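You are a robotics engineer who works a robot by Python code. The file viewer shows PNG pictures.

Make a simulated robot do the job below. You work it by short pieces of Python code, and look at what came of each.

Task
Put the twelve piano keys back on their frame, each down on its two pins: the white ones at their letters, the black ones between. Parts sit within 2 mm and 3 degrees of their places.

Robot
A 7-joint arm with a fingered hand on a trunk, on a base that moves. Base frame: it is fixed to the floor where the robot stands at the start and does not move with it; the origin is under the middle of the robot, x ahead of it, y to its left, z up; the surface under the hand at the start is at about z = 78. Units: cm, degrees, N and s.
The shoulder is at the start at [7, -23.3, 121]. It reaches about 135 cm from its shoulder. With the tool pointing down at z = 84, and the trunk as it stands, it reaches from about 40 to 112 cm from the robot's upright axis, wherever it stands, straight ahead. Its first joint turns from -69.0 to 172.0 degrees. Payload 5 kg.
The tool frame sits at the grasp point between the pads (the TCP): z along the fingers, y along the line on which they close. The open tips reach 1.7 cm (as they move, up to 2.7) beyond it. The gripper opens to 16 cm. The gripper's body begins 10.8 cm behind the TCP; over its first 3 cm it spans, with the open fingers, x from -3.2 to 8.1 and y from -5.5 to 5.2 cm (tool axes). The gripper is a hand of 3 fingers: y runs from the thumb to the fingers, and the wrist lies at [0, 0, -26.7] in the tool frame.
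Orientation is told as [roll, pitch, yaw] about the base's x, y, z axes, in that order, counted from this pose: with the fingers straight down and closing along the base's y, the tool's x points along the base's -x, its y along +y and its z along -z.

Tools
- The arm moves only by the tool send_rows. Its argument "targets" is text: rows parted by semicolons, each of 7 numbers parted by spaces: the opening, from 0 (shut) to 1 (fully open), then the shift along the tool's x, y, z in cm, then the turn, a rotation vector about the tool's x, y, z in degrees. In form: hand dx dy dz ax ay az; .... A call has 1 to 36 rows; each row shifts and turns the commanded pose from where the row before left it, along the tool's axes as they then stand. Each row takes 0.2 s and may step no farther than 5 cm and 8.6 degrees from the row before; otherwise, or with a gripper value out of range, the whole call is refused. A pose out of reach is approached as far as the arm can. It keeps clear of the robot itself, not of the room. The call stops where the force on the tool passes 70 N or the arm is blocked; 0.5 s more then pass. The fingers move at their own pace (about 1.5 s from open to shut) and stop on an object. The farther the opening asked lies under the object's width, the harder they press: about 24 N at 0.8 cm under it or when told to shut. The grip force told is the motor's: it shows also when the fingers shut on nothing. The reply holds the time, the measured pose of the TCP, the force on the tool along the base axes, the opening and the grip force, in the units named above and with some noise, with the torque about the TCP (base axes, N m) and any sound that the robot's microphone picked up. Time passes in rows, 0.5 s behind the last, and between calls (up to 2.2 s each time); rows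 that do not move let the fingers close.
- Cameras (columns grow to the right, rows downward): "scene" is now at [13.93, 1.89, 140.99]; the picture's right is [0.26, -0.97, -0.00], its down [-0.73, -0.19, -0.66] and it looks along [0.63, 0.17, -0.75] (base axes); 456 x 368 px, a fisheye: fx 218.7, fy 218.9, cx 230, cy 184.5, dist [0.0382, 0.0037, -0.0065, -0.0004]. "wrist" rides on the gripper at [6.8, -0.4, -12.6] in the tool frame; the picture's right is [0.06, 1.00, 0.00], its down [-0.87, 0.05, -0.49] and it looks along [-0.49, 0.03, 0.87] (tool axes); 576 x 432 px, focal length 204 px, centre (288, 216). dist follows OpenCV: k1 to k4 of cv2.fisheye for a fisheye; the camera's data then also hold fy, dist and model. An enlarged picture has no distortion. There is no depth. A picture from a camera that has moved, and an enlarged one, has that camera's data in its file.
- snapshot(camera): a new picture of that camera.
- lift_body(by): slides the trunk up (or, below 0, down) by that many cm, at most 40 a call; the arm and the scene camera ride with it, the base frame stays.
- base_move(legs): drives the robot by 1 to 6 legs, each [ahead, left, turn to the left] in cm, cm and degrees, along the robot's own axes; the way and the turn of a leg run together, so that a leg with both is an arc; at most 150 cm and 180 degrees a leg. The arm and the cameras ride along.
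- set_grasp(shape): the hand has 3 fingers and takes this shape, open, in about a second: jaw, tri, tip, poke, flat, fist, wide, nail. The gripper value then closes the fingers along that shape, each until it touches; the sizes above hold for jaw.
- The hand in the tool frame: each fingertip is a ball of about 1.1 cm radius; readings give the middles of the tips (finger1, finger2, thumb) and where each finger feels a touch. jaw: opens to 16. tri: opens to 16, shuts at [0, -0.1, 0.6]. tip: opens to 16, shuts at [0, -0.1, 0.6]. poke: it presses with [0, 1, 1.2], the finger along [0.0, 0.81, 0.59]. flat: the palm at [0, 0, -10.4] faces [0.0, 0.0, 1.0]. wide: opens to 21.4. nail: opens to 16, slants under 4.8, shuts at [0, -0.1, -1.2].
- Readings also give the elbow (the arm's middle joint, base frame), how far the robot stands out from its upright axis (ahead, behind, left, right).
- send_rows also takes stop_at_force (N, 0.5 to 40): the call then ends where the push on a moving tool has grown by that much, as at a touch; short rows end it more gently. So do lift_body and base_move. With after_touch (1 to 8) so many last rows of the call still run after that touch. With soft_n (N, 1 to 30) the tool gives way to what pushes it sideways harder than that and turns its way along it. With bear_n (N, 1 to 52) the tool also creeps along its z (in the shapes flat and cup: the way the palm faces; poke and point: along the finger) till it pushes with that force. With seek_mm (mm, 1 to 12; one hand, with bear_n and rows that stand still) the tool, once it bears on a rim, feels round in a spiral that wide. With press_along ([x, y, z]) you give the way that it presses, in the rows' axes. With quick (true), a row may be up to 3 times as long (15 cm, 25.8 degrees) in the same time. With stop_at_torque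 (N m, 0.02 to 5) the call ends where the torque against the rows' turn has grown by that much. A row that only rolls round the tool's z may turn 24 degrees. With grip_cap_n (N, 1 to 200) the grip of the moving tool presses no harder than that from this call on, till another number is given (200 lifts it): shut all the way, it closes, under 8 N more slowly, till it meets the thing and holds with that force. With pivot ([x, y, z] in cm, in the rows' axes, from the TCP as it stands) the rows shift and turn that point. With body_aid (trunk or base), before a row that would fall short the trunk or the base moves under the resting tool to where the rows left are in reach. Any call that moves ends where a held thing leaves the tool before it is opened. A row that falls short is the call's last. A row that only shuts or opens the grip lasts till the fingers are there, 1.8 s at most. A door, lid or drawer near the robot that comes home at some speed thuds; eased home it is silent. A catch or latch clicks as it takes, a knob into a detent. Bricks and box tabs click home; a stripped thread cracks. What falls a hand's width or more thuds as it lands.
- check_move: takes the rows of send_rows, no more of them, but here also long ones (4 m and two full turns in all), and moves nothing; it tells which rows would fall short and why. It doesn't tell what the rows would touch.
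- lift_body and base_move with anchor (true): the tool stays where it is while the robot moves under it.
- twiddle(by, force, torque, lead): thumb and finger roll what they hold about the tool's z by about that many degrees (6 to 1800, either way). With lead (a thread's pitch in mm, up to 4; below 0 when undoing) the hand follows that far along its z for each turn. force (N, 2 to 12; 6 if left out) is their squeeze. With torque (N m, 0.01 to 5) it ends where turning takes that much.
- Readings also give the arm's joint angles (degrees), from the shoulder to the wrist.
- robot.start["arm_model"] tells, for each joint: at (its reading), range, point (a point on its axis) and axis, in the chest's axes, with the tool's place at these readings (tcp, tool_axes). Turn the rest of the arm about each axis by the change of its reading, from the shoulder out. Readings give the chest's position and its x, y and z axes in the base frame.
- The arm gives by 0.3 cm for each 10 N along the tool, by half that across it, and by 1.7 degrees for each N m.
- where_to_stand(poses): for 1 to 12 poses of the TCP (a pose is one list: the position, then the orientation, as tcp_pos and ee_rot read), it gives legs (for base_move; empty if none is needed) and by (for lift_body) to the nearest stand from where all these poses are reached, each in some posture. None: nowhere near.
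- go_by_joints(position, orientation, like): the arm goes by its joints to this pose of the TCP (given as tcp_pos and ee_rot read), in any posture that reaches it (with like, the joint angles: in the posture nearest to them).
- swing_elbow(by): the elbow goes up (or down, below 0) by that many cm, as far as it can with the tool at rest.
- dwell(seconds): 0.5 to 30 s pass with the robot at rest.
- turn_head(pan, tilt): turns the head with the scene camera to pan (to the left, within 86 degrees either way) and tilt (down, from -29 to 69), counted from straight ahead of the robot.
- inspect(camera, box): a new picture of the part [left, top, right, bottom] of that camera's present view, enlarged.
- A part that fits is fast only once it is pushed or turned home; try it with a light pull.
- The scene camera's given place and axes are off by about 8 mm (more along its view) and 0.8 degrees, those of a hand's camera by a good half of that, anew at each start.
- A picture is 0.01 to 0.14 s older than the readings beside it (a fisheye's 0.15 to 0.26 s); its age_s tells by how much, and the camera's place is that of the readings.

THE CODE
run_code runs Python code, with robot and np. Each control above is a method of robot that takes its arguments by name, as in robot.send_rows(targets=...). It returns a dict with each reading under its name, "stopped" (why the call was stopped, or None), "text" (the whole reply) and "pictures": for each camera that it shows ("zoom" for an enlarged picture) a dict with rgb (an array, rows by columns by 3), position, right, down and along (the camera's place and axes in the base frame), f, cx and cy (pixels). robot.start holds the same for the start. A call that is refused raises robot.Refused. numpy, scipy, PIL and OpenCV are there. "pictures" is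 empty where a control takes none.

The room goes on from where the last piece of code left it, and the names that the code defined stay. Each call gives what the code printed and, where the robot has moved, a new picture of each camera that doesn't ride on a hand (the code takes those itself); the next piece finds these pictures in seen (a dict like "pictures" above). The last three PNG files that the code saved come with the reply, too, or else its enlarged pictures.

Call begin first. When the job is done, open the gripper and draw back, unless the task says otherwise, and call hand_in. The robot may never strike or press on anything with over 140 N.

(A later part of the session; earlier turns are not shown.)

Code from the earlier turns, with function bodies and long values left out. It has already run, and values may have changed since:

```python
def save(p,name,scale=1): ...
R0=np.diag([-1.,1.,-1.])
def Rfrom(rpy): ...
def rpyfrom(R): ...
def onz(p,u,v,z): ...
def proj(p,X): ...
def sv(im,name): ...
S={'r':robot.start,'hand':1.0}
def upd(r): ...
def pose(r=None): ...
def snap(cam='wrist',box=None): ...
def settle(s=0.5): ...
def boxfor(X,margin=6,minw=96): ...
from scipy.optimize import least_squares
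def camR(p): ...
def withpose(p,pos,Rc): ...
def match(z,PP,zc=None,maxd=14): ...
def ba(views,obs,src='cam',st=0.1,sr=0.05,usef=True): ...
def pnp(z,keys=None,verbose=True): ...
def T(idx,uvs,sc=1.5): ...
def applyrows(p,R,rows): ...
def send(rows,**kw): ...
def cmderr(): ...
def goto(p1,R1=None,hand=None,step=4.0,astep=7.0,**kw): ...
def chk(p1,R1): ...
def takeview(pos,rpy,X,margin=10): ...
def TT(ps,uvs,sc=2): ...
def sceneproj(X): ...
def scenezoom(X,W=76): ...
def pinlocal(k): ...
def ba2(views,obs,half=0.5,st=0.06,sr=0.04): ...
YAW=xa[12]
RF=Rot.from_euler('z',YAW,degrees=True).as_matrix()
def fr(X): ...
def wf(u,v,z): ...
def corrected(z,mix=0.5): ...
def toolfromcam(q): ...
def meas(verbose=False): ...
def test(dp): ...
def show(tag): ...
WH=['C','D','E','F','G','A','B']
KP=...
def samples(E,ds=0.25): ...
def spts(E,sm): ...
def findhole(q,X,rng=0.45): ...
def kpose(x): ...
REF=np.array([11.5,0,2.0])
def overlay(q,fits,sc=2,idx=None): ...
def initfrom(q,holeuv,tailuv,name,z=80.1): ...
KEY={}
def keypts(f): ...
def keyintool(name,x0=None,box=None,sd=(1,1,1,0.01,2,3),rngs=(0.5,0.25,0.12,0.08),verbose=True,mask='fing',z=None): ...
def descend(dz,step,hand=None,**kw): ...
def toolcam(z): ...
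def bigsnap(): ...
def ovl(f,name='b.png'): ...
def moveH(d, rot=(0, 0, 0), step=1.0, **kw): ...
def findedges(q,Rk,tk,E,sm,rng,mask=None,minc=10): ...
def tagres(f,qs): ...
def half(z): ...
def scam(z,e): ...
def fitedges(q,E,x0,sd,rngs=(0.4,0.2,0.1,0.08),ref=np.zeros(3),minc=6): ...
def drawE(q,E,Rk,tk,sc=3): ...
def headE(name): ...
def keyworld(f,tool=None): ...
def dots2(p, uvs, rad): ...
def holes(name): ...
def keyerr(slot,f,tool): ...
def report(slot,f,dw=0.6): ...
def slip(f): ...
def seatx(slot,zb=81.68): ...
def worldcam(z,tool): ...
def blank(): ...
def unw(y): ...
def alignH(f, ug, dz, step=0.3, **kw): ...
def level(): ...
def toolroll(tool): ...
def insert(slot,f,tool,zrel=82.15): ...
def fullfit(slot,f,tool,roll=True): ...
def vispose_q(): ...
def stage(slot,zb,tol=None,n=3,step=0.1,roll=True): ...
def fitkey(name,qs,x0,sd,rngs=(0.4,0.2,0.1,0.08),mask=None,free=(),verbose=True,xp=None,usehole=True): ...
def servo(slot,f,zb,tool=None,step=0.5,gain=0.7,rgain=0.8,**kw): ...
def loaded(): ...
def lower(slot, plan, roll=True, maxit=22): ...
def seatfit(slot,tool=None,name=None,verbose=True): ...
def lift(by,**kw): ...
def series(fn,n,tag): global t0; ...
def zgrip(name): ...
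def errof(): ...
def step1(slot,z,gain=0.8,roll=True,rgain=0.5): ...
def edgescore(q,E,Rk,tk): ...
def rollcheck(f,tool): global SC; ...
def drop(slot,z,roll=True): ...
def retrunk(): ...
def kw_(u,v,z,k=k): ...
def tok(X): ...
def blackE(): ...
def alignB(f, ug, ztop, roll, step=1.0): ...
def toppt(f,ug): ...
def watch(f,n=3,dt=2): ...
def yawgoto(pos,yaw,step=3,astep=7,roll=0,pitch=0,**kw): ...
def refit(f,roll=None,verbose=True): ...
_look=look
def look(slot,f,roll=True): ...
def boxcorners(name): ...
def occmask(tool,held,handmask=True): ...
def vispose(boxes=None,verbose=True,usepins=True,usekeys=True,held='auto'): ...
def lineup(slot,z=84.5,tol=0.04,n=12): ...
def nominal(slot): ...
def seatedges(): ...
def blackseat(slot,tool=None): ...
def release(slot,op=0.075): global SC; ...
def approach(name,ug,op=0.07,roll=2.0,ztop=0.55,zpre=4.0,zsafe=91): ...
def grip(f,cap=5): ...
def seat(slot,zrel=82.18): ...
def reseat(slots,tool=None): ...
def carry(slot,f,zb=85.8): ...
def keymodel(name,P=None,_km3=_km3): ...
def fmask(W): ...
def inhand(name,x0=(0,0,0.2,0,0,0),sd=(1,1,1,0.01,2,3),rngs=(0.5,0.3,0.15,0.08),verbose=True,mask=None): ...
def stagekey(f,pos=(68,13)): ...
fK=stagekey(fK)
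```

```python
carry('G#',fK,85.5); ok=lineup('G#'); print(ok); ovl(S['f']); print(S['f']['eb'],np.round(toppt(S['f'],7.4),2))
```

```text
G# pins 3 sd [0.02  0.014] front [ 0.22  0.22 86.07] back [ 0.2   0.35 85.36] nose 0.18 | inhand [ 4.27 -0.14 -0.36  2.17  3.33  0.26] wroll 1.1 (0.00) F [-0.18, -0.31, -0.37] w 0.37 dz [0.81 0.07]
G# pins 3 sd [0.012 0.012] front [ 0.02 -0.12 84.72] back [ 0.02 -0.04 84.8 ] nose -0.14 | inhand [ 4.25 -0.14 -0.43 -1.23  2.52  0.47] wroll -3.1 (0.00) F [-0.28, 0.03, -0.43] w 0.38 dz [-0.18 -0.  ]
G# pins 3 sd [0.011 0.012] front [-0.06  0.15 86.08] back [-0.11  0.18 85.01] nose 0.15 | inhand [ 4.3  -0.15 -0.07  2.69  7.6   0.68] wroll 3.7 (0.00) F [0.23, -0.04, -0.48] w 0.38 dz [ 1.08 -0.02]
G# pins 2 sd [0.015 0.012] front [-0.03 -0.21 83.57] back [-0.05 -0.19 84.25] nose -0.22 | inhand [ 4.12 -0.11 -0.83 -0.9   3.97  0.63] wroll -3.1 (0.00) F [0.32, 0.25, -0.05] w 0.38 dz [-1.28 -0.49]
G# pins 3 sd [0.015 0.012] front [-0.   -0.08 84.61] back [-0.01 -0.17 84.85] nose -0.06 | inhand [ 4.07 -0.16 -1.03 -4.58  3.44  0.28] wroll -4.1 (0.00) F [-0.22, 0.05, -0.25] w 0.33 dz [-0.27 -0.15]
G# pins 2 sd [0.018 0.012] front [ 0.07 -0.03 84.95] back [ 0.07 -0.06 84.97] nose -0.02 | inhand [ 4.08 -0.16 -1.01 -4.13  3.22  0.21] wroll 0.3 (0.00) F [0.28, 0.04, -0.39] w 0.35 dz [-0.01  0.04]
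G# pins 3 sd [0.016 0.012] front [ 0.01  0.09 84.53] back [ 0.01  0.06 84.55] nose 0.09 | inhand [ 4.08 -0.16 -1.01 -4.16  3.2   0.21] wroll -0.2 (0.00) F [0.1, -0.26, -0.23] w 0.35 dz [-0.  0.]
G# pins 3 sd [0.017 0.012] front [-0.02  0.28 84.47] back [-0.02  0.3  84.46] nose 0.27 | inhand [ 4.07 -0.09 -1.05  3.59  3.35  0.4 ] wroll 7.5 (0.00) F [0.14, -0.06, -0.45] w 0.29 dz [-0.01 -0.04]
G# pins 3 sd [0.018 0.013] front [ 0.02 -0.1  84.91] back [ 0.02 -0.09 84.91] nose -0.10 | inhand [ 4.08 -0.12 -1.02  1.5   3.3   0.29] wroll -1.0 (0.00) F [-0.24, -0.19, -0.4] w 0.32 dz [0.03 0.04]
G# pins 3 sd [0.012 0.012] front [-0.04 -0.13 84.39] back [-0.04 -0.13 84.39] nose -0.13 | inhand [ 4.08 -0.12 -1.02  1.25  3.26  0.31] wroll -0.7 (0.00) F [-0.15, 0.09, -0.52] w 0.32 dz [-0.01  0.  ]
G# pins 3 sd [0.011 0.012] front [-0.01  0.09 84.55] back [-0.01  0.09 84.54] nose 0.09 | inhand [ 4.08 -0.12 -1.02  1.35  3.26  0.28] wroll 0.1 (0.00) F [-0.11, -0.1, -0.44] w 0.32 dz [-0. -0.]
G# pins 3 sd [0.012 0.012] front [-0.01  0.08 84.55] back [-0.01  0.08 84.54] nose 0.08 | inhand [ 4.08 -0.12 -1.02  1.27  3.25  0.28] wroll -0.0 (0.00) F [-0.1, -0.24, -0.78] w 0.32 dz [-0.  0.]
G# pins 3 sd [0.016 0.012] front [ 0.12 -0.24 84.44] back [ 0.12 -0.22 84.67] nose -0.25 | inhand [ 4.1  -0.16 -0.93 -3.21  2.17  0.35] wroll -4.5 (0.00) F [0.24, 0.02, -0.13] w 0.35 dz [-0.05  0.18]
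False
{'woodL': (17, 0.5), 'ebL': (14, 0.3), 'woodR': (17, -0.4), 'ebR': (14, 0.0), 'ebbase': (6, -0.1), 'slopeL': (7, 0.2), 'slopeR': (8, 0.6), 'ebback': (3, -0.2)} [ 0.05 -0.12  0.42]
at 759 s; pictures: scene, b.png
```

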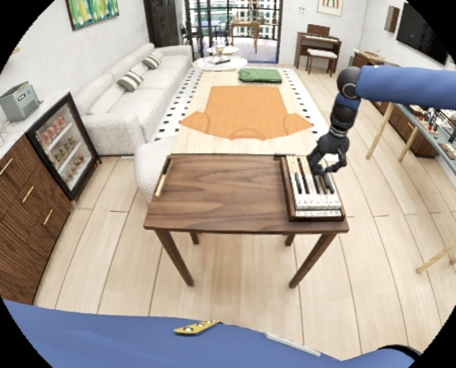

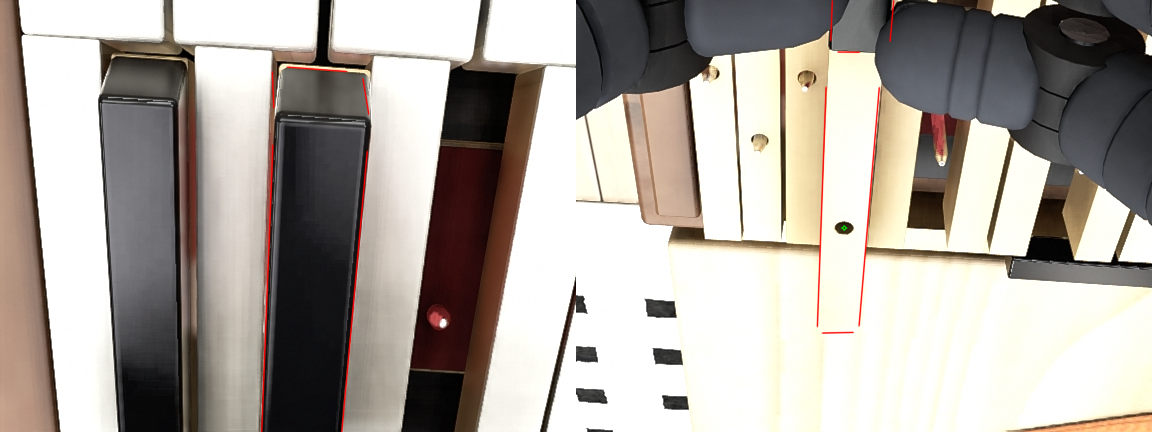

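```python
def blackfit(f,roll=None,verbose=True,qs=None):
    if qs is None:
        z2=snap(box=[216,50,360,158]); z3=snap(box=[208,215,368,335]); qs=[toolcam(z2),toolcam(z3)]
    A=np.array; E=[(A([KP['b0'],-.3,2.0]),A([KP['b0'],.3,2.0]),A([1.,0,0]),-1,'ebbase'),
      (A([9.483,-.45,3.16]),A([9.483,-0.05,3.16]),A([-1.,0,0]),-1,'ebback'),
      (A([0.7,.598,3.17]),A([2.3,.598,3.17]),A([0,-1.,0]),-1,'ebL1'),(A([2.4,.598,3.17]),A([4.0,.598,3.17]),A([0,-1.,0]),-1,'ebL2'),
      (A([0.7,-.598,3.17]),A([4.0,-.598,3.17]),A([0,1.,0]),-1,'ebR')]
    sg=A([0.4,0.3,0.8,0.8,4.0]); which=[0,1,0,0,0]; rr=[0.25,0.35,0.15,0.15,0.12]
    y=f['x'].copy()
    if roll is not None:
        P_=toppt(f,7.4); y[3]=roll; Rk,_=kpose(y); y[:3]=P_+Rk@(REF-[7.4,0,3.2])
    y0=y.copy(); hole=A([16.,0,2.]); top0=toppt(f,7.4)[2]
    def up(y): Rk,t=kpose(y); return Rk,t-Rk@REF
    for it in range(2):
        Rk,tk=up(y); M=[]
        for j in range(len(E)):
            sm=[(j,t) for t in np.linspace(0,1,9)]; q=qs[which[j]]; uv,n2,ok=findedges(q,Rk,tk,E,sm,rr[j]*(1 if it==0 else 0.5),None,20)
            W=spts(E,sm); r=((proj(q,W@Rk.T+tk)-uv)*n2).sum(1)
            if ok.sum()>=4 and np.median(abs(r[ok]-np.median(r[ok])))<0.8: M.append((j,W[4],proj(q,Rk@W[4]+tk)-n2[4]*np.median(r[ok]),n2[4]))
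        h=findhole(qs[1],Rk@hole+tk,rng=0.8)
        def res(y):
            Rk,tk=up(y); r=[((proj(qs[which[j]],Rk@X+tk)-uv)@n)/sg[j] for j,X,uv,n in M]
            if h is not None: r+=list((proj(qs[1],Rk@hole+tk)-h)/0.2)
            return np.r_[r,(y-y0)/A([.15,.2,.5,.001,2,.7]),((Rk@A([7.4,0,3.2])+tk)[2]-top0)/0.12]
        s=least_squares(res,y); y=s.x
    Rk,tk=up(y); eb={E[j][4]:round(float(s.fun[i]*sg[j]),1) for i,(j,*_) in enumerate(M)}; eb['hole']=h is not None
    g=dict(x=y,R=Rk,t=tk,name=f['name'],qs=qs,eb=eb,P=dict(KP))
    if verbose: print(np.round(y,3),'top',np.round(toppt(g,7.4),2),eb)
    return g
print('check on the table picture',np.round(fK['x'],3)); blackfit(fK,qs=fK['qs'])
g=blackfit(S['f'],0.5); tool=S['tool']; ro=rollcheck(g,tool)-toolroll(tool); print('in-hand roll',ro,S['rollscore'],S['r']['ee_rot'])
g=blackfit(g,ro); ovl(g); print([np.round(a,2) for a in keyerr('G#',g,tool)])
```

```text
check on the table picture [ 4.14  -0.166 -0.696  0.723 -0.065 -0.058]
[ 4.14  -0.168 -0.696  0.723 -0.072 -0.055] top [ 0.04 -0.18  0.5 ] {'ebbase': 0.0, 'ebback': 0.0, 'ebL1': 0.1, 'ebL2': -0.2, 'ebR': -0.4, 'hole': True}
[ 4.1   -0.137 -0.935  0.5    2.105  0.019] top [ 0.05 -0.15  0.41] {'ebbase': -0.0, 'ebback': -0.0, 'ebL1': 0.2, 'ebL2': -0.2, 'ebR': 0.1, 'hole': True}
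roll check [-0.14  0.02  0.28 -2.39  1.4  -0.61] roll 0.78 score 0.58
in-hand roll 2.110605742019291 0.5838959991634071 [-1.4, -3.2, 12.7]
[ 4.101 -0.126 -0.932  2.111  2.169 -0.108] top [ 0.05 -0.16  0.42] {'ebbase': 0.0, 'ebback': 0.0, 'ebL1': 0.1, 'ebL2': -0.1, 'ebR': -0.1, 'hole': True}
[array([ 0.12,  0.04, 84.43]), array([ 0.12, -0.04, 84.66])]
at 759 s; pictures: c.png, b.png
```

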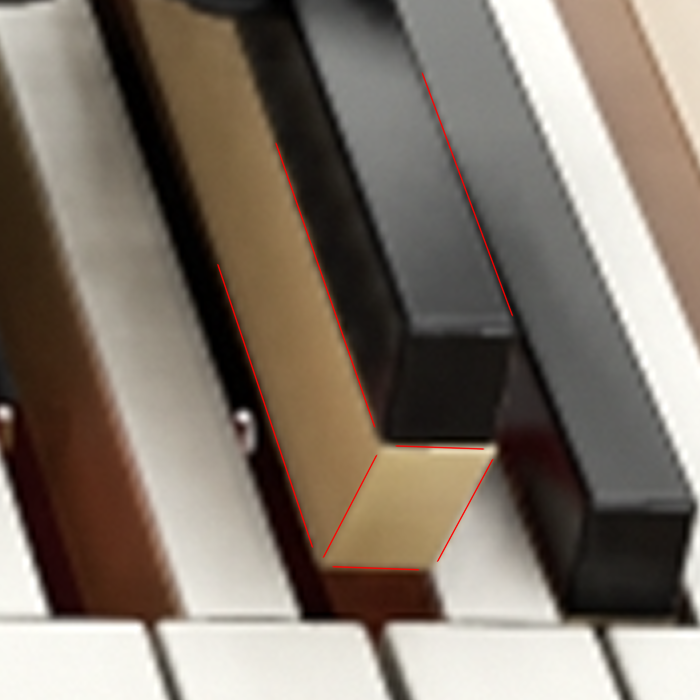

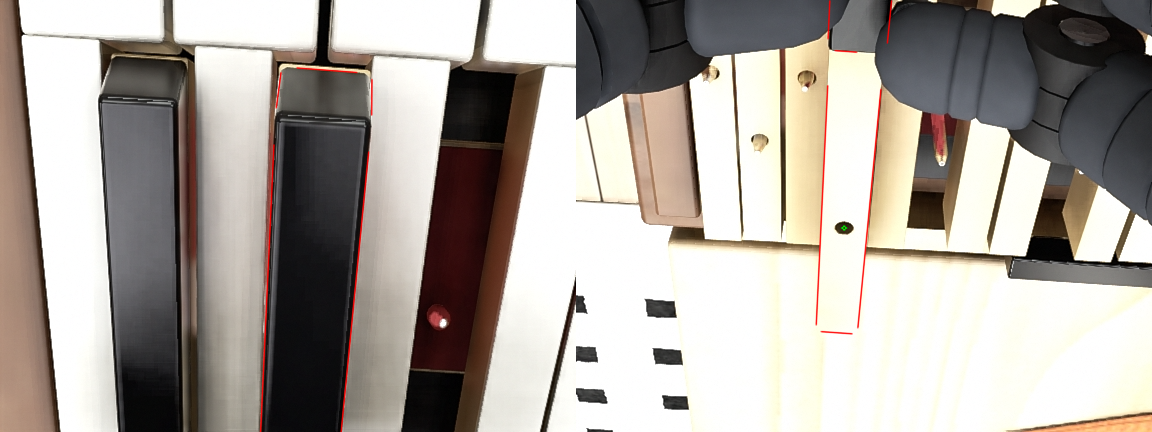

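```python
_refit=refit
def refit(f,roll=None,verbose=True):
    return _refit(f,roll,verbose) if f['name'] in WH else blackfit(f,roll,verbose)
def look(slot,f,roll=True): return _look(slot,f,roll)
S['f']=g; look('G#',g); ok=lineup('G#'); print(ok); ovl(S['f']); print(S['f']['eb'],np.round(toppt(S['f'],7.4),2),S['r']['ee_rot'])
```

```text
G# pins 3 sd [0.016 0.012] front [ 0.12  0.05 84.43] back [ 0.12 -0.03 84.66] nose 0.07 | inhand [ 4.1  -0.13 -0.93  2.15  2.17 -0.11] wroll 0.8 (0.57) F [0.07, -0.07, -0.33] w 0.35 dz [0. 0.]
G# pins 3 sd [0.015 0.012] front [ 0.01  0.05 84.44] back [ 0.01 -0.02 84.56] nose 0.07 | inhand [ 4.1  -0.13 -0.93  1.91  2.12 -0.11] wroll 0.1 (0.66) F [0.05, 0.17, -0.72] w 0.35 dz [-0.01  0.01]
G# pins 3 sd [0.017 0.012] front [-0.03 -0.05 84.51] back [-0.03  0.   84.6 ] nose -0.06 | inhand [ 4.1  -0.12 -0.93  1.63  2.2  -0.04] wroll -0.6 (0.67) F [-0.19, 0.11, -0.51] w 0.39 dz [ 0.01 -0.01]
G# pins 3 sd [0.014 0.012] front [ 0.01 -0.13 84.48] back [ 0.01 -0.08 84.46] nose -0.15 | inhand [ 4.1  -0.14 -0.92 -0.94  2.12 -0.  ] wroll -2.6 (0.62) F [0.29, 0.22, -0.39] w 0.4 dz [0.   0.02]
G# pins 3 sd [0.014 0.012] front [ 0.02 -0.04 84.91] back [ 0.02 -0.08 84.92] nose -0.03 | inhand [ 4.1  -0.14 -0.92 -0.63  2.13 -0.03] wroll 0.0 (0.72) F [0.0, 0.05, -0.55] w 0.4 dz [0. 0.]
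G# pins 3 sd [0.018 0.012] front [-0.02  0.18 84.6 ] back [-0.02  0.17 84.55] nose 0.18 | inhand [ 4.1  -0.1  -0.93  2.4   2.42  0.09] wroll 2.9 (0.70) F [-0.2, 0.33, -0.59] w 0.43 dz [ 0.03 -0.03]
G# pins 3 sd [0.013 0.012] front [-0.09 -0.02 84.92] back [-0.09 -0.03 84.87] nose -0.02 | inhand [ 4.1  -0.1  -0.93  1.92  2.39  0.14] wroll 0.1 (0.79) F [0.05, -0.25, -0.4] w 0.43 dz [-0.01 -0.  ]
G# pins 3 sd [0.013 0.012] front [-0.05  0.07 84.48] back [-0.05  0.06 84.43] nose 0.07 | inhand [ 4.1  -0.1  -0.93  2.37  2.41  0.11] wroll 0.5 (0.62) F [-0.08, 0.32, -0.16] w 0.43 dz [0. 0.]
G# pins 3 sd [0.011 0.012] front [-0.05  0.02 84.49] back [-0.05  0.   84.55] nose 0.02 | inhand [ 4.1  -0.1  -0.93  2.28  2.39  0.12] wroll -0.1 (0.65) F [-0.14, -0.23, -0.31] w 0.43 dz [-0.  0.]
True
{'ebbase': -0.0, 'ebback': -0.0, 'ebL1': 0.0, 'ebL2': -0.0, 'ebR': 0.3, 'hole': True} [ 0.05 -0.15  0.44] [-2.3, -2.9, 12.9]
at 771 s; pictures: scene, c.png, b.png
```

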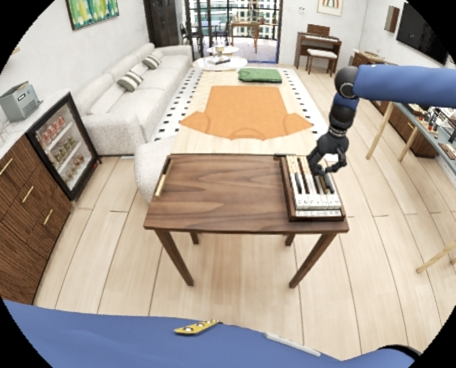

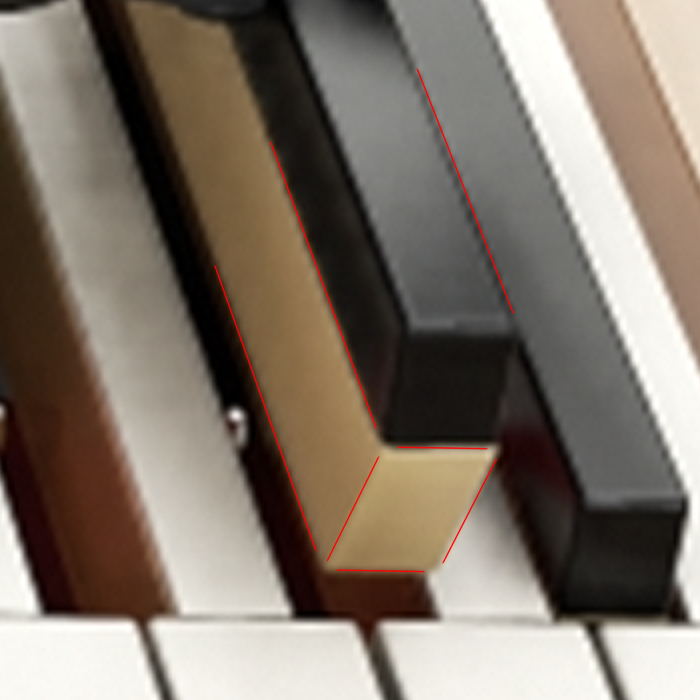

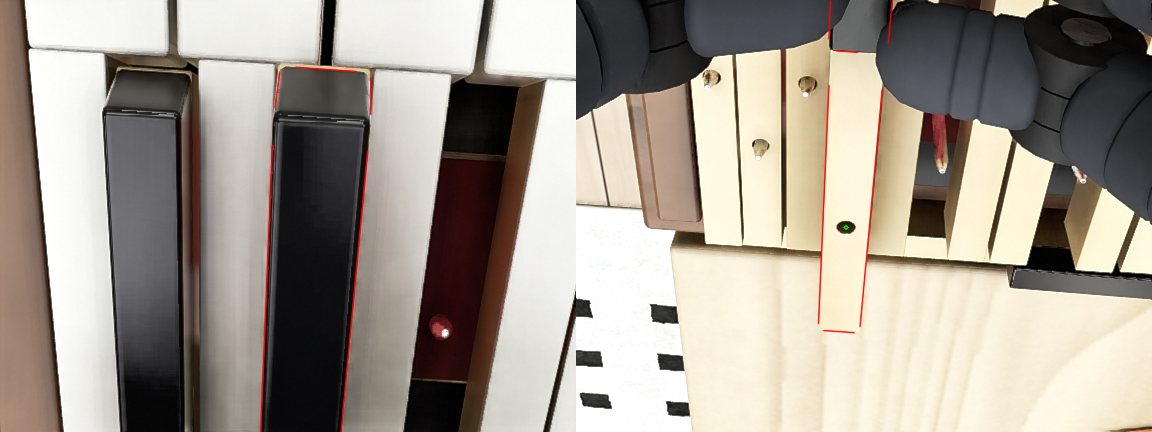

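```python
f=seat('G#',82.15)
```

```text
G# pins 3 sd [0.011 0.011] front [-0.   -0.01 83.55] back [-0.   -0.01 83.6 ] nose -0.01 | inhand [ 4.09 -0.09 -0.94  2.28  2.47  0.17] wroll -0.0 (0.00) F [-0.27, 0.09, -0.67] w 0.43 dz [ 0.   -0.01]
G# pins 3 sd [0.014 0.011] front [-0.06 -0.02 82.17] back [-0.06 -0.02 82.25] nose -0.03 | inhand [ 4.1  -0.09 -0.93  2.28  2.36  0.21] wroll -0.1 (0.00) F [0.41, 0.03, -0.49] w 0.43 dz [-0.01  0.01]
True
released 0.98 None [0.22, 0.04, -0.05]
black seat G# height over nominal {'ebony back': -0.1, 'tail': 0.25}
at 779 s; pictures: scene, a.png, b.png
```

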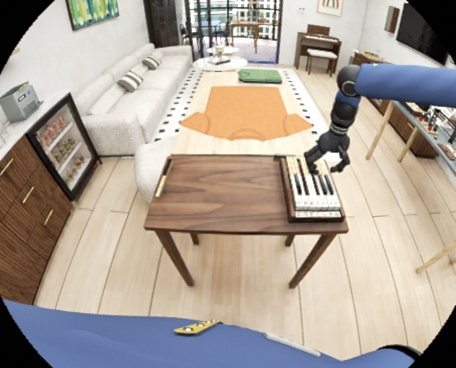

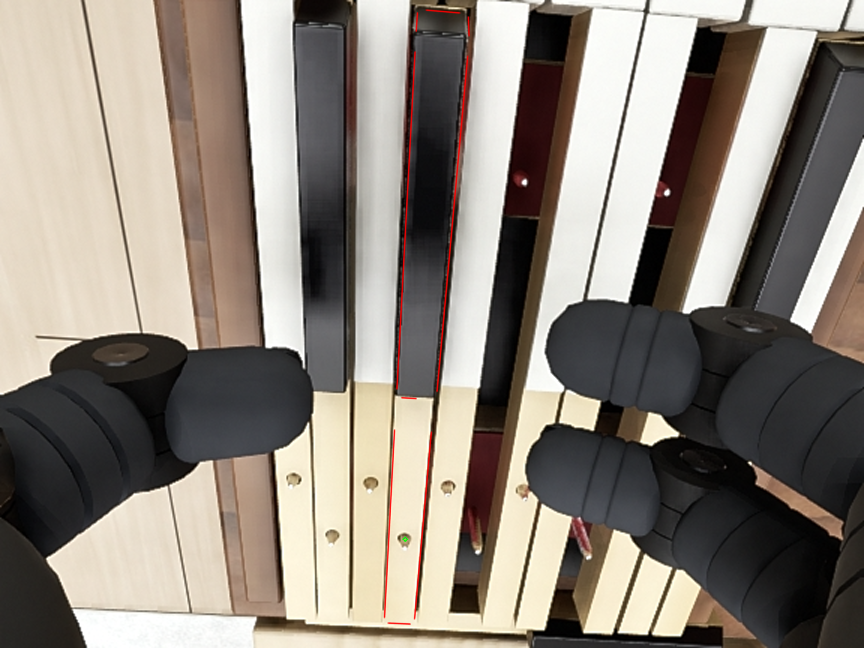

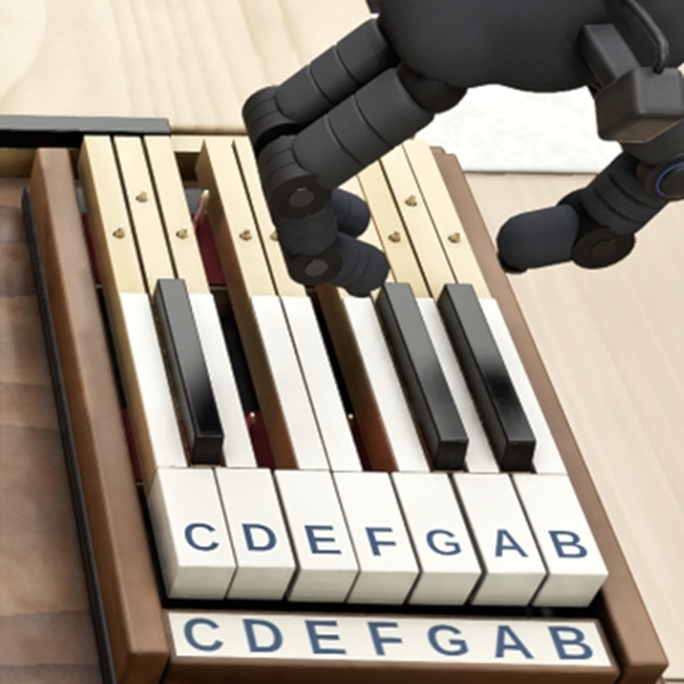

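```python
reseat(['E','F','G','A'])
fK=approach('K4',7.4,roll=1.5); assert not S['r'].get('touch')
fK['name']='K4'
_r=refit; refit=_refit
try:
    fK=grip(fK,5.5); fK=stagekey(fK)
finally: refit=_r
```

```text
E [-0.02  0.02 81.69] [-0.02  0.03 81.69] {'headL': (14, -0.1), 'ivL': (26, 0.1), 'woodL': (27, 0.0), 'headR': (13, -0.2), 'ivR': (26, -0.0), 'woodR': (28, 0.1), 'seam': (7, -0.1), 'ivend': (7, 0.3), 'tail': (7, 0.3)}
F [-0.05  0.03 81.69] [-0.05 -0.01 81.69] {'headL': (13, 0.1), 'ivL': (28, 0.0), 'woodL': (30, 0.1), 'headR': (12, -0.3), 'ivR': (37, 0.1), 'woodR': (39, 0.1), 'seam': (7, -0.0), 'ivend': (6, 0.3)}
G [-0.03  0.04 81.69] [-0.03  0.04 81.69] {'headL': (12, -0.1), 'ivL': (37, 0.1), 'woodL': (38, 0.0), 'headR': (12, 0.2), 'ivR': (2, -0.1), 'woodR': (37, 0.1), 'seam': (7, -0.0), 'ivend': (7, -0.1), 'tail': (7, 0.1)}
A [ 0.01 -0.04 81.69] [ 0.01  0.02 81.69] {'headL': (12, 0.2), 'ivL': (35, -0.1), 'woodL': (37, -0.6), 'headR': (11, 0.0), 'woodR': (38, -0.0), 'seam': (7, -0.0), 'ivend': (7, 0.0), 'tail': (7, 0.1)}
K4 [ 3.632 -0.729 -4.307 -0.092 -0.265  2.735] sd [0.012 0.008 0.021 0.183 0.037] {} hole [[0.0, -0.0]] {'woodL': (35, 0.1), 'ebL': (34, -0.0), 'woodR': (35, 0.1), 'ebR': (34, 0.1), 'ebbase': (6, 0.0), 'tail': (7, 0.0), 'slopeL': (8, -0.1), 'slopeR': (8, -0.3), 'ebback': (3, -0.2)}
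  grip point [-0.006 -0.016  0.022] yaw -0.0 touch None F [0.44, -0.23, 0.01] w 1.18 [-1.2, 0.3, -169.1]
[ 4.099 -0.15  -0.61   1.5   -0.24  -0.004] {'woodL': (30, -0.1), 'ebL': (14, -0.1), 'woodR': (30, -0.0), 'ebR': (14, -0.3), 'ebbase': (6, 0.0), 'tail': (7, -0.0), 'slopeL': (8, -0.2), 'slopeR': (8, -0.2), 'ebback': (3, -0.0)}
closed w 0.48 g 5.4 touch [[1.51, 0.54, -0.21], [-1.52, 0.55, -0.22], [0.07, -0.69, -0.25]] [-0.07, -0.17, 0.74]
K4 [ 4.111 -0.133 -0.638  0.584 -0.506  0.162] sd [0.004 0.003 0.006 0.072 0.017] {} hole [[-0.0, 0.0]] {'woodL': (30, -0.1), 'ebL': (14, -0.3), 'woodR': (30, -0.0), 'ebR': (15, -0.0), 'ebbase': (6, 0.0), 'tail': (7, 0.0), 'slopeL': (8, -0.2), 'slopeR': (8, -0.2), 'ebback': (3, 0.0)}
K4 [ 4.111 -0.133 -0.638  0.578 -0.506  0.163] sd [0.004 0.003 0.006 0.072 0.017] {} hole [[-0.0, -0.0]] {'woodL': (30, -0.1), 'ebL': (14, -0.3), 'woodR': (30, -0.0), 'ebR': (15, -0.0), 'ebbase': (6, 0.0), 'tail': (7, 0.0), 'slopeL': (8, -0.2), 'slopeR': (8, -0.2), 'ebback': (3, 0.0)}
  lifted 0.41 [-0.11, -0.1, -0.56]
K4 [ 4.109 -0.127 -0.624  2.323 -0.765  0.107] sd [0.004 0.003 0.006 0.069 0.017] {} hole [[0.1, 0.0]] {'woodL': (30, 0.1), 'ebL': (14, -0.3), 'woodR': (30, -0.2), 'ebR': (15, -0.2), 'ebbase': (6, 0.1), 'tail': (7, 0.0), 'slopeL': (8, -0.1), 'slopeR': (8, -0.3), 'ebback': (3, 0.0)}
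K4 [ 4.109 -0.126 -0.624  2.347 -0.768  0.106] sd [0.004 0.003 0.006 0.069 0.017] {} hole [[0.1, 0.0]] {'woodL': (30, 0.1), 'ebL': (14, -0.3), 'woodR': (30, -0.1), 'ebR': (15, -0.2), 'ebbase': (6, 0.1), 'tail': (7, 0.0), 'slopeL': (8, -0.1), 'slopeR': (8, -0.3), 'ebback': (3, 0.0)}
staged top [-0.02 -0.18  0.52] 0.39 [[1.41, 0.57, -0.27], [-1.73, 0.51, -0.21], [0.06, -0.75, -0.08]]
at 822 s; pictures: scene, a.png, b.png
```

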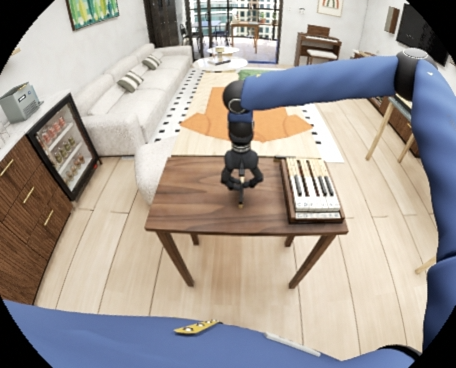

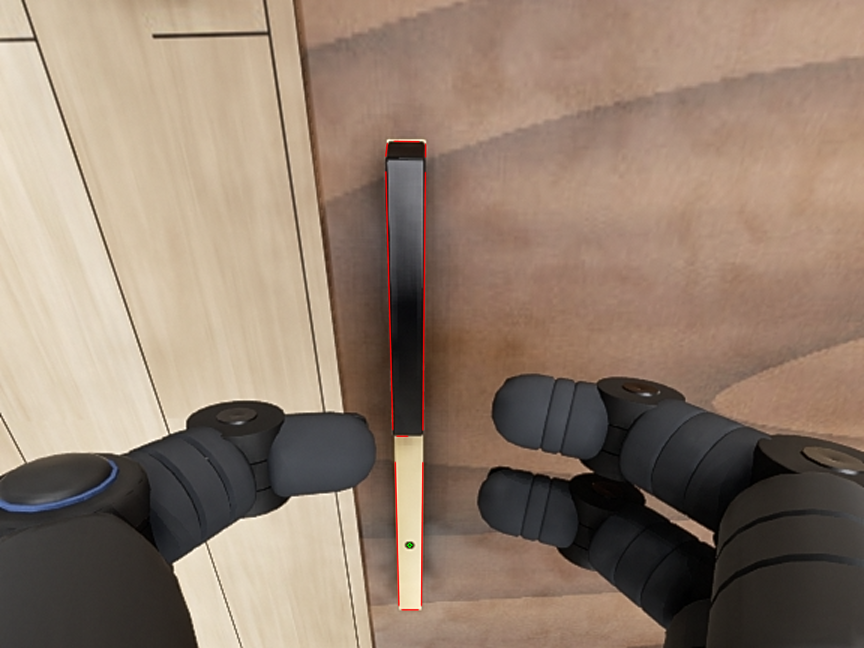

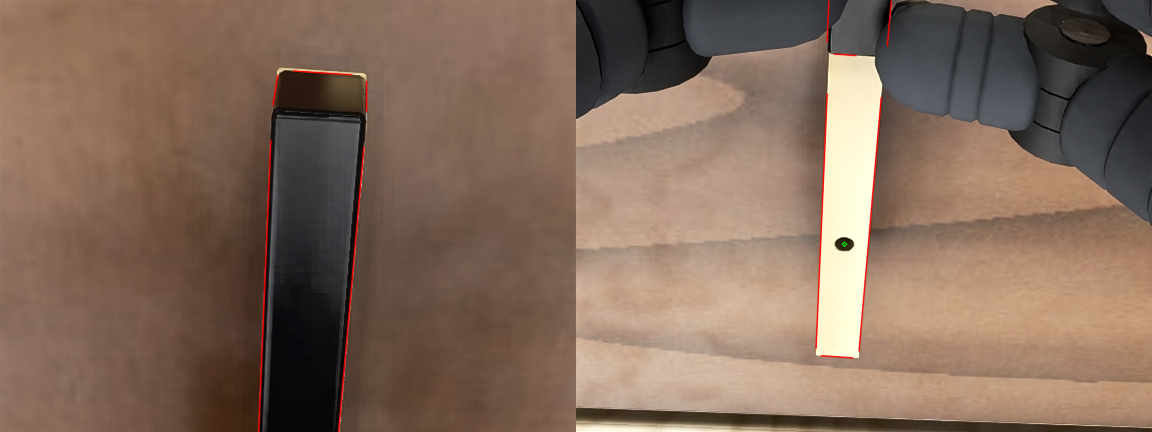

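```python
print(cmderr(),S['r']['trunk travel left (down, up)'])
carry('F#',fK,85.5); ok=lineup('F#'); print(ok); ovl(S['f']); print(S['f']['eb'],np.round(toppt(S['f'],7.4),2),S['r']['ee_rot'])
```

```text
(array([-1.41, -1.05, -0.21]), array([-0.16, -0.14, -2.46])) [-60.9, 33.1]
F# pins 0 sd [0.013 0.014] front [-2.88 -0.38 85.07] back [-2.89 -0.81 85.08] nose -0.26 | inhand [ 4.1  -0.11 -0.69  1.6  -0.02  0.44] wroll -0.8 (0.52) F [-0.09, 0.28, -0.47] w 0.37 dz [ 0.04 -0.13]
F# pins 1 sd [0.018 0.013] front [ 0.23 -0.28 84.94] back [ 0.23 -0.4  84.99] nose -0.24 | inhand [ 4.1  -0.11 -0.7   1.43  0.01  0.48] wroll 0.0 (0.70) F [-0.07, -0.25, -0.41] w 0.37 dz [-0.   -0.01]
F# pins 1 sd [0.02  0.012] front [-0.01  0.02 84.52] back [-0.01 -0.02 84.55] nose 0.03 | inhand [ 4.1  -0.1  -0.69  1.97  0.04  0.42] wroll 0.6 (0.70) F [0.03, -0.31, -0.55] w 0.37 dz [ 0. -0.]
True
{'ebbase': 0.0, 'ebback': -0.0, 'ebL1': 0.1, 'ebL2': -0.1, 'ebR': 0.3, 'hole': True} [-0.   -0.17  0.51] [-1.3, -0.3, 12.3]
at 835 s; pictures: scene, c.png, b.png
```

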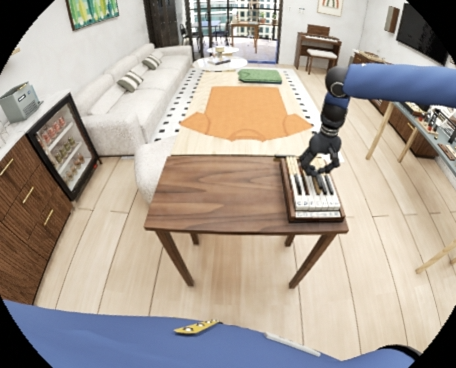

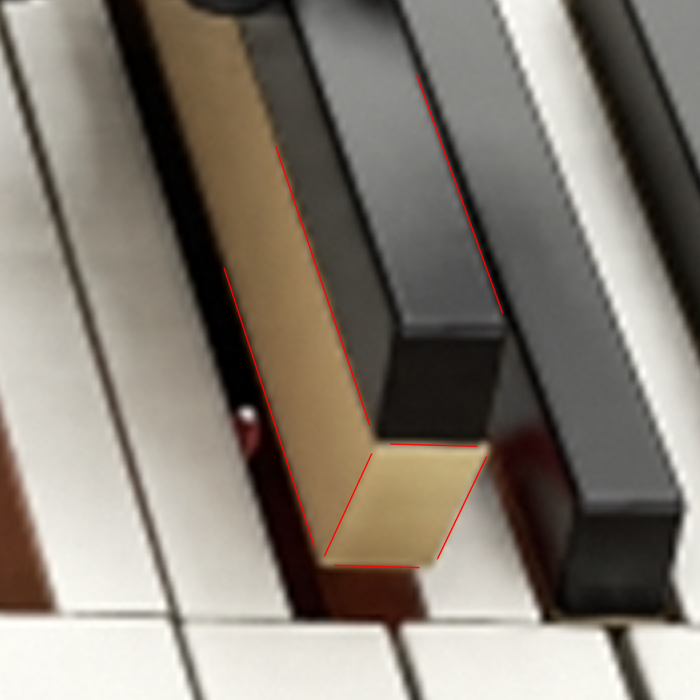

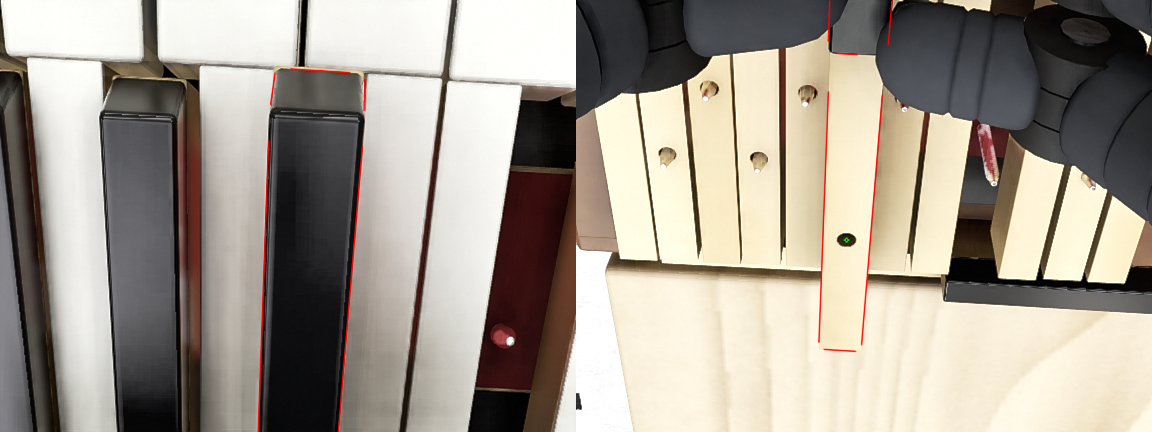

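```python
S['cmd']=(S['tool'][0].copy(),pose()[1]); print(cmderr())
f=seat('F#',82.15); print(cmderr())
```

```text
(array([-0.17, -0.03,  0.14]), array([0., 0., 0.]))
F# pins 1 sd [0.016 0.016] front [-0.05  0.01 83.52] back [-0.05 -0.03 83.54] nose 0.02 | inhand [ 4.1  -0.11 -0.7   1.97  0.1   0.4 ] wroll 0.6 (0.00) F [-0.03, 0.06, -0.5] w 0.37 dz [ 0.   -0.01]
F# pins 1 sd [0.017 0.011] front [-0.04  0.   82.18] back [-0.04 -0.03 82.19] nose 0.01 | inhand [ 4.1  -0.11 -0.7   1.97  0.15  0.41] wroll 0.6 (0.00) F [-0.11, -0.01, -0.41] w 0.37 dz [ 0.   -0.01]
True
released 1.12 None [0.08, 0.17, -0.14]
black seat F# height over nominal {'ebony back': -0.06, 'tail': 0.04}
(array([-0.14,  0.03, -0.  ]), array([-0.26,  0.25,  0.44]))
at 844 s; pictures: scene, a.png, b.png
```

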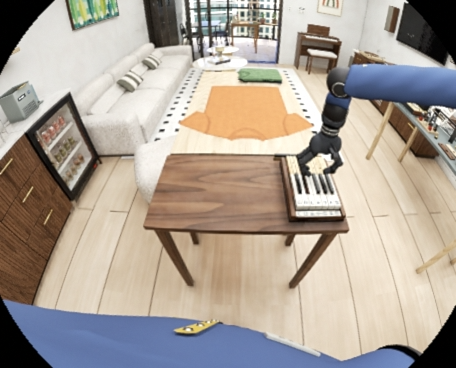

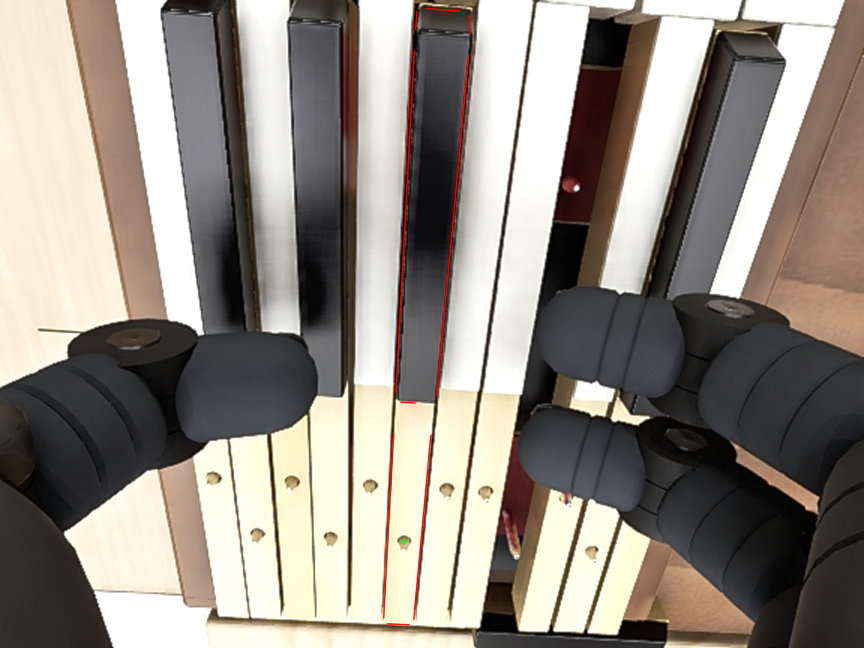

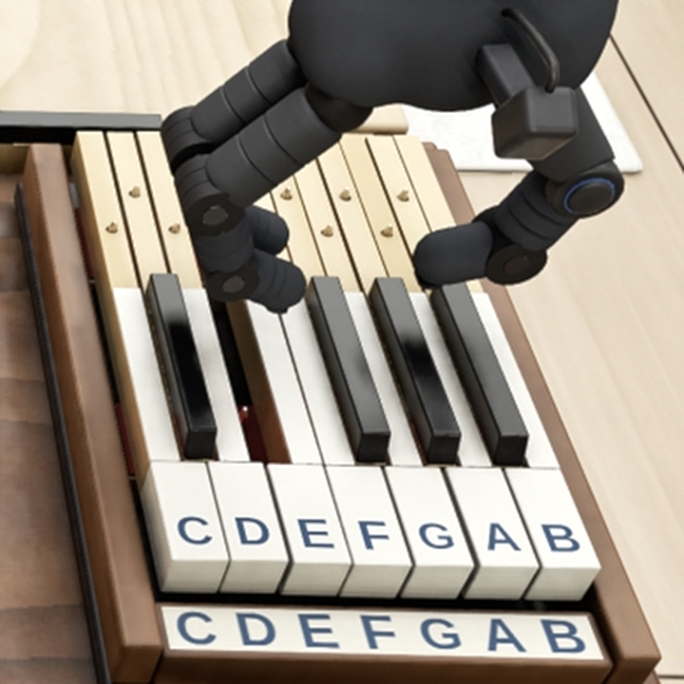

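```python
def resync():
    e,a=cmderr()
    if abs(e).max()>0.35 or abs(a).max()>0.6: print('resync',e,a); S['cmd']=pose()
goto(S['cmd'][0]+[0,0,4],step=2); r=upd(robot.set_grasp(shape='jaw')); S['hand']=1.0
print(chk(wf(27,-5,92),Rfrom([0,0,YAW]))); print(chk(wf(22,3,82),Rfrom([0,0,YAW]))); print(chk(wf(22,14,82),Rfrom([0,0,YAW])))
goto(wf(27,-5,92),Rfrom([0,0,YAW]),step=3); settle(); resync()
z=snap(box=boxfor([wf(17,-19,80),wf(17,8,80),wf(26,-19,80),wf(26,8,80)],6)); q5=corrected(z); save(z,'a.png',2); print(S['r']['joint angles'])
```

```text
every row is in reach
fingertips at the last pose, as now bent (base frame): [[91.7, 1.9, 91.1], [94.6, 2.5, 91.1], [97.2, -15.0, 91.4]]
every row is in reach
fingertips at the last pose, as now bent (base frame): [[85.0, 8.4, 81.0], [87.9, 9.1, 81.0], [90.5, -8.4, 81.3]]
every row is in reach
fingertips at the last pose, as now bent (base frame): [[82.5, 19.2, 81.0], [85.4, 19.8, 81.0], [88.0, 2.3, 81.3]]
[110.0, 10.6, -123.1, 67.3, -70.7, 28.8, 42.6]
at 849 s; pictures: scene, a.png
```

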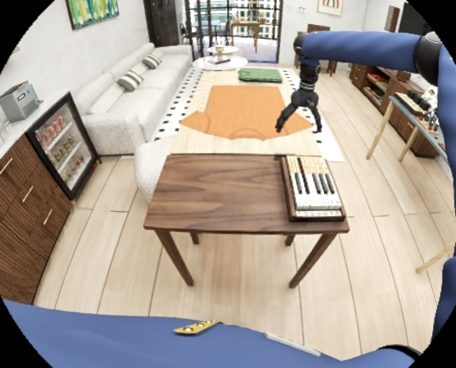

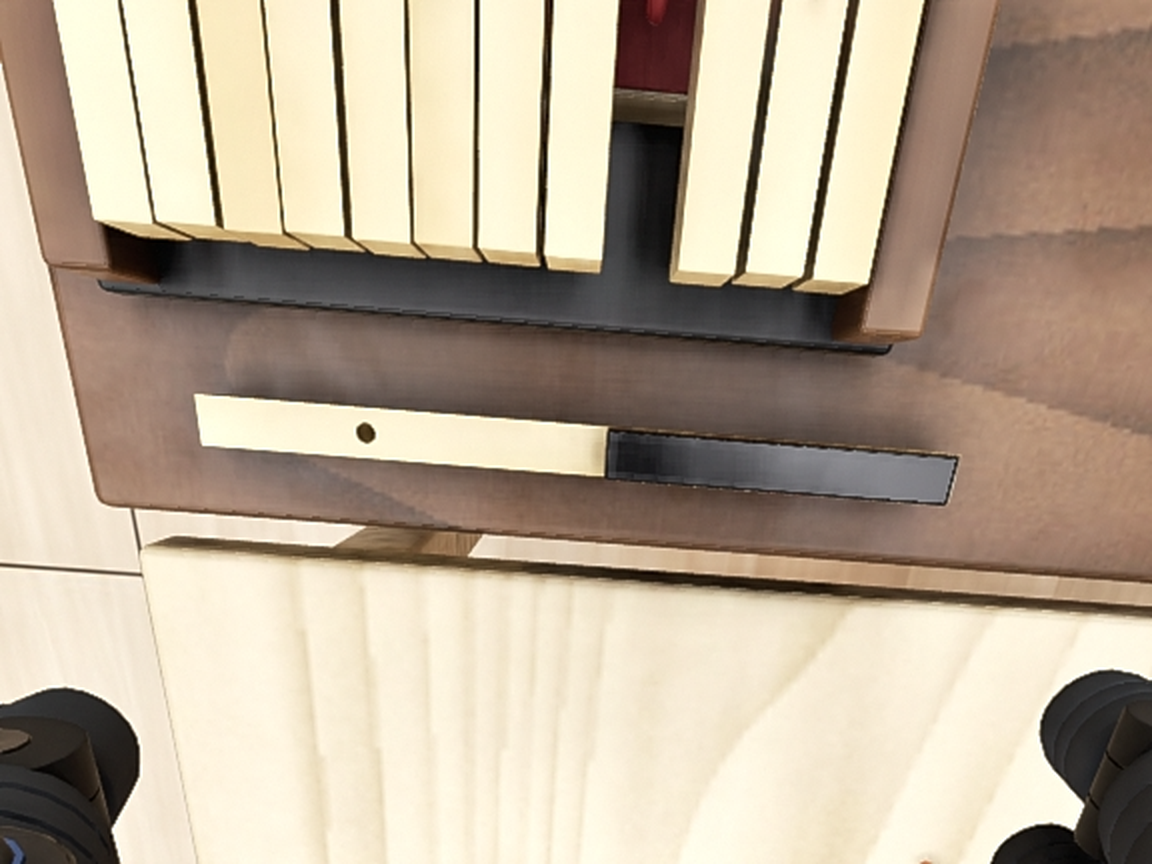

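```python
k5=fitkey('K5',[q5],initfrom(q5,(366,432),(198,420),'K5'),[1,1,0.05,0.01,0.01,3]); KEY['K5']=k5
for u in (-0.27,7.4,9.5,20.5): print(u,np.round(fr(k5['R']@np.array([u,0,2.0])+k5['t']),2))
print('yaw rel',k5['x'][5]-YAW)
for nm,uv,zz in [('table edge',(700,546),78.1),('table edge2',(1100,577),78.1),('cheek end',(890,334),82.1),('base end',(700,335),79.2),('tail',(840,281),83.69),('far table',(700,590),78.1)]:
    print(nm,np.round(fr(onz(q5,uv[0]/2,uv[1]/2,zz)),2))
SC=snap('scene'); zs=scenezoom(pose()[0],100); save(zs,'a.png',2); print(S['r']['fingertips'])
```

```text
K5 [ 90.961  -9.046  80.075   0.      0.001 -77.098] sd [0.007 0.007 0.022 0.01  0.033] {} hole [[-0.0, 0.0]] {'woodL': (35, 0.1), 'ebL': (34, 0.1), 'woodR': (35, 0.1), 'ebR': (34, 0.4), 'ebbase': (6, 0.0), 'tail': (7, -0.2), 'slopeL': (8, 0.1), 'slopeR': (8, 0.0), 'ebback': (3, 0.3)}
-0.27 [22.18  5.13 80.08]
7.4 [22.17 -2.54 80.08]
9.5 [22.17 -4.64 80.08]
20.5 [ 22.16 -15.64  80.08]
yaw rel -90.05450974784411
table edge [24.72 -1.37 78.1 ]
table edge2 [24.76 11.46 78.1 ]
cheek end [19.13  1.85 82.1 ]
base end [19.27 -2.28 79.2 ]
tail [18.38  0.03 83.69]
far table [26.04 -1.18 78.1 ]
[[1.52, 9.09, 0.59], [-1.49, 8.96, 0.56], [-0.03, -9.18, 0.5]]
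at 849 s; pictures: a.png
```

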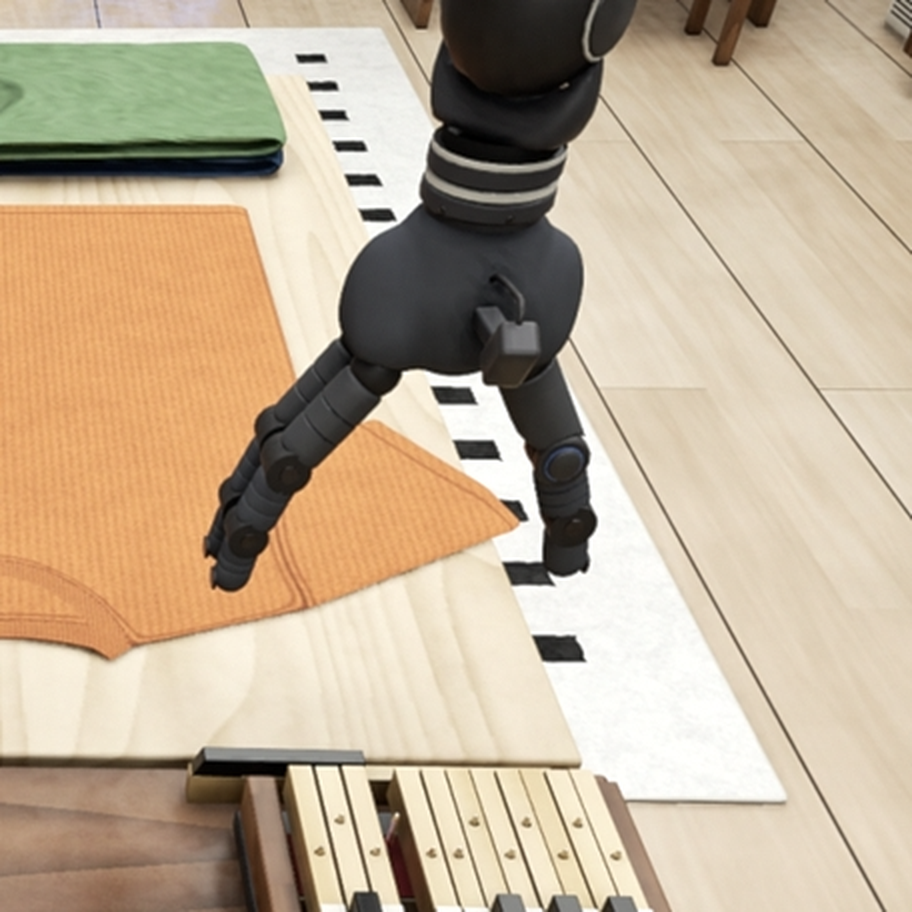

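```python
goto(wf(22.17,-6.7+9.18,86),Rfrom([0,0,YAW]),step=2); settle(); print(np.round(fr(pose()[0]),2),cmderr())
def k5fit(k,verbose=True):
    z=snap(box=boxfor(keypts(k),8)); q=corrected(z); tool=toolfromcam(q); RH=tool[1]@R0.T
    def m(W): 
        y=((W-tool[0])@RH)[:,1]; return y>-7.0
    f=fitkey('K5',[q],k['x'],[1,1,0.05,0.01,0.01,3],rngs=(0.5,0.3,0.15,0.1),mask=m,verbose=verbose); sv(overlay(q,[f],1.5),'a.png')
    print('ebony back',np.round(fr(f['R']@np.array([9.5,0,2.0])+f['t']),2),'yaw rel',round(f['x'][5]-YAW+90,2),'tool',np.round(fr(tool[0]),2)); return f,tool
k5,tool=k5fit(k5)
d=fr(k5['R']@np.array([9.5,0,2.0])+k5['t'])-fr(tool[0])
goto(S['cmd'][0]+RF@np.array([d[0],0,82.15-tool[0][2]]),step=0.5,stop_at_force=3); r=settle(); print(r['mean force'],r.get('touch'),np.round(fr(pose()[0]),2))
SC=snap('scene'); zs=scenezoom(wf(22,0,82),70); save(zs,'b.png',1.5); save(snap(),'c.png',2)
```

```text
[22.1   2.59 85.95] (array([-0.1 ,  0.09, -0.05]), array([-0.34,  0.13,  0.34]))
K5 [ 91.045  -9.02   80.063   0.      0.001 -77.11 ] sd [0.01  0.008 0.014 0.01  0.043] {} hole [[-0.0, -0.1]] {'ebL': (34, 0.4), 'ebR': (14, 0.5), 'ebbase': (6, 0.2), 'slopeL': (8, -0.0), 'slopeR': (5, 0.3)}
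ebony back [22.26 -4.63 80.06] yaw rel -0.07 tool [22.06  2.51 85.92]
[-0.05, 0.51, -0.17] None [22.09  2.67 82.1 ]
at 853 s; pictures: scene, a.png, b.png, c.png
```

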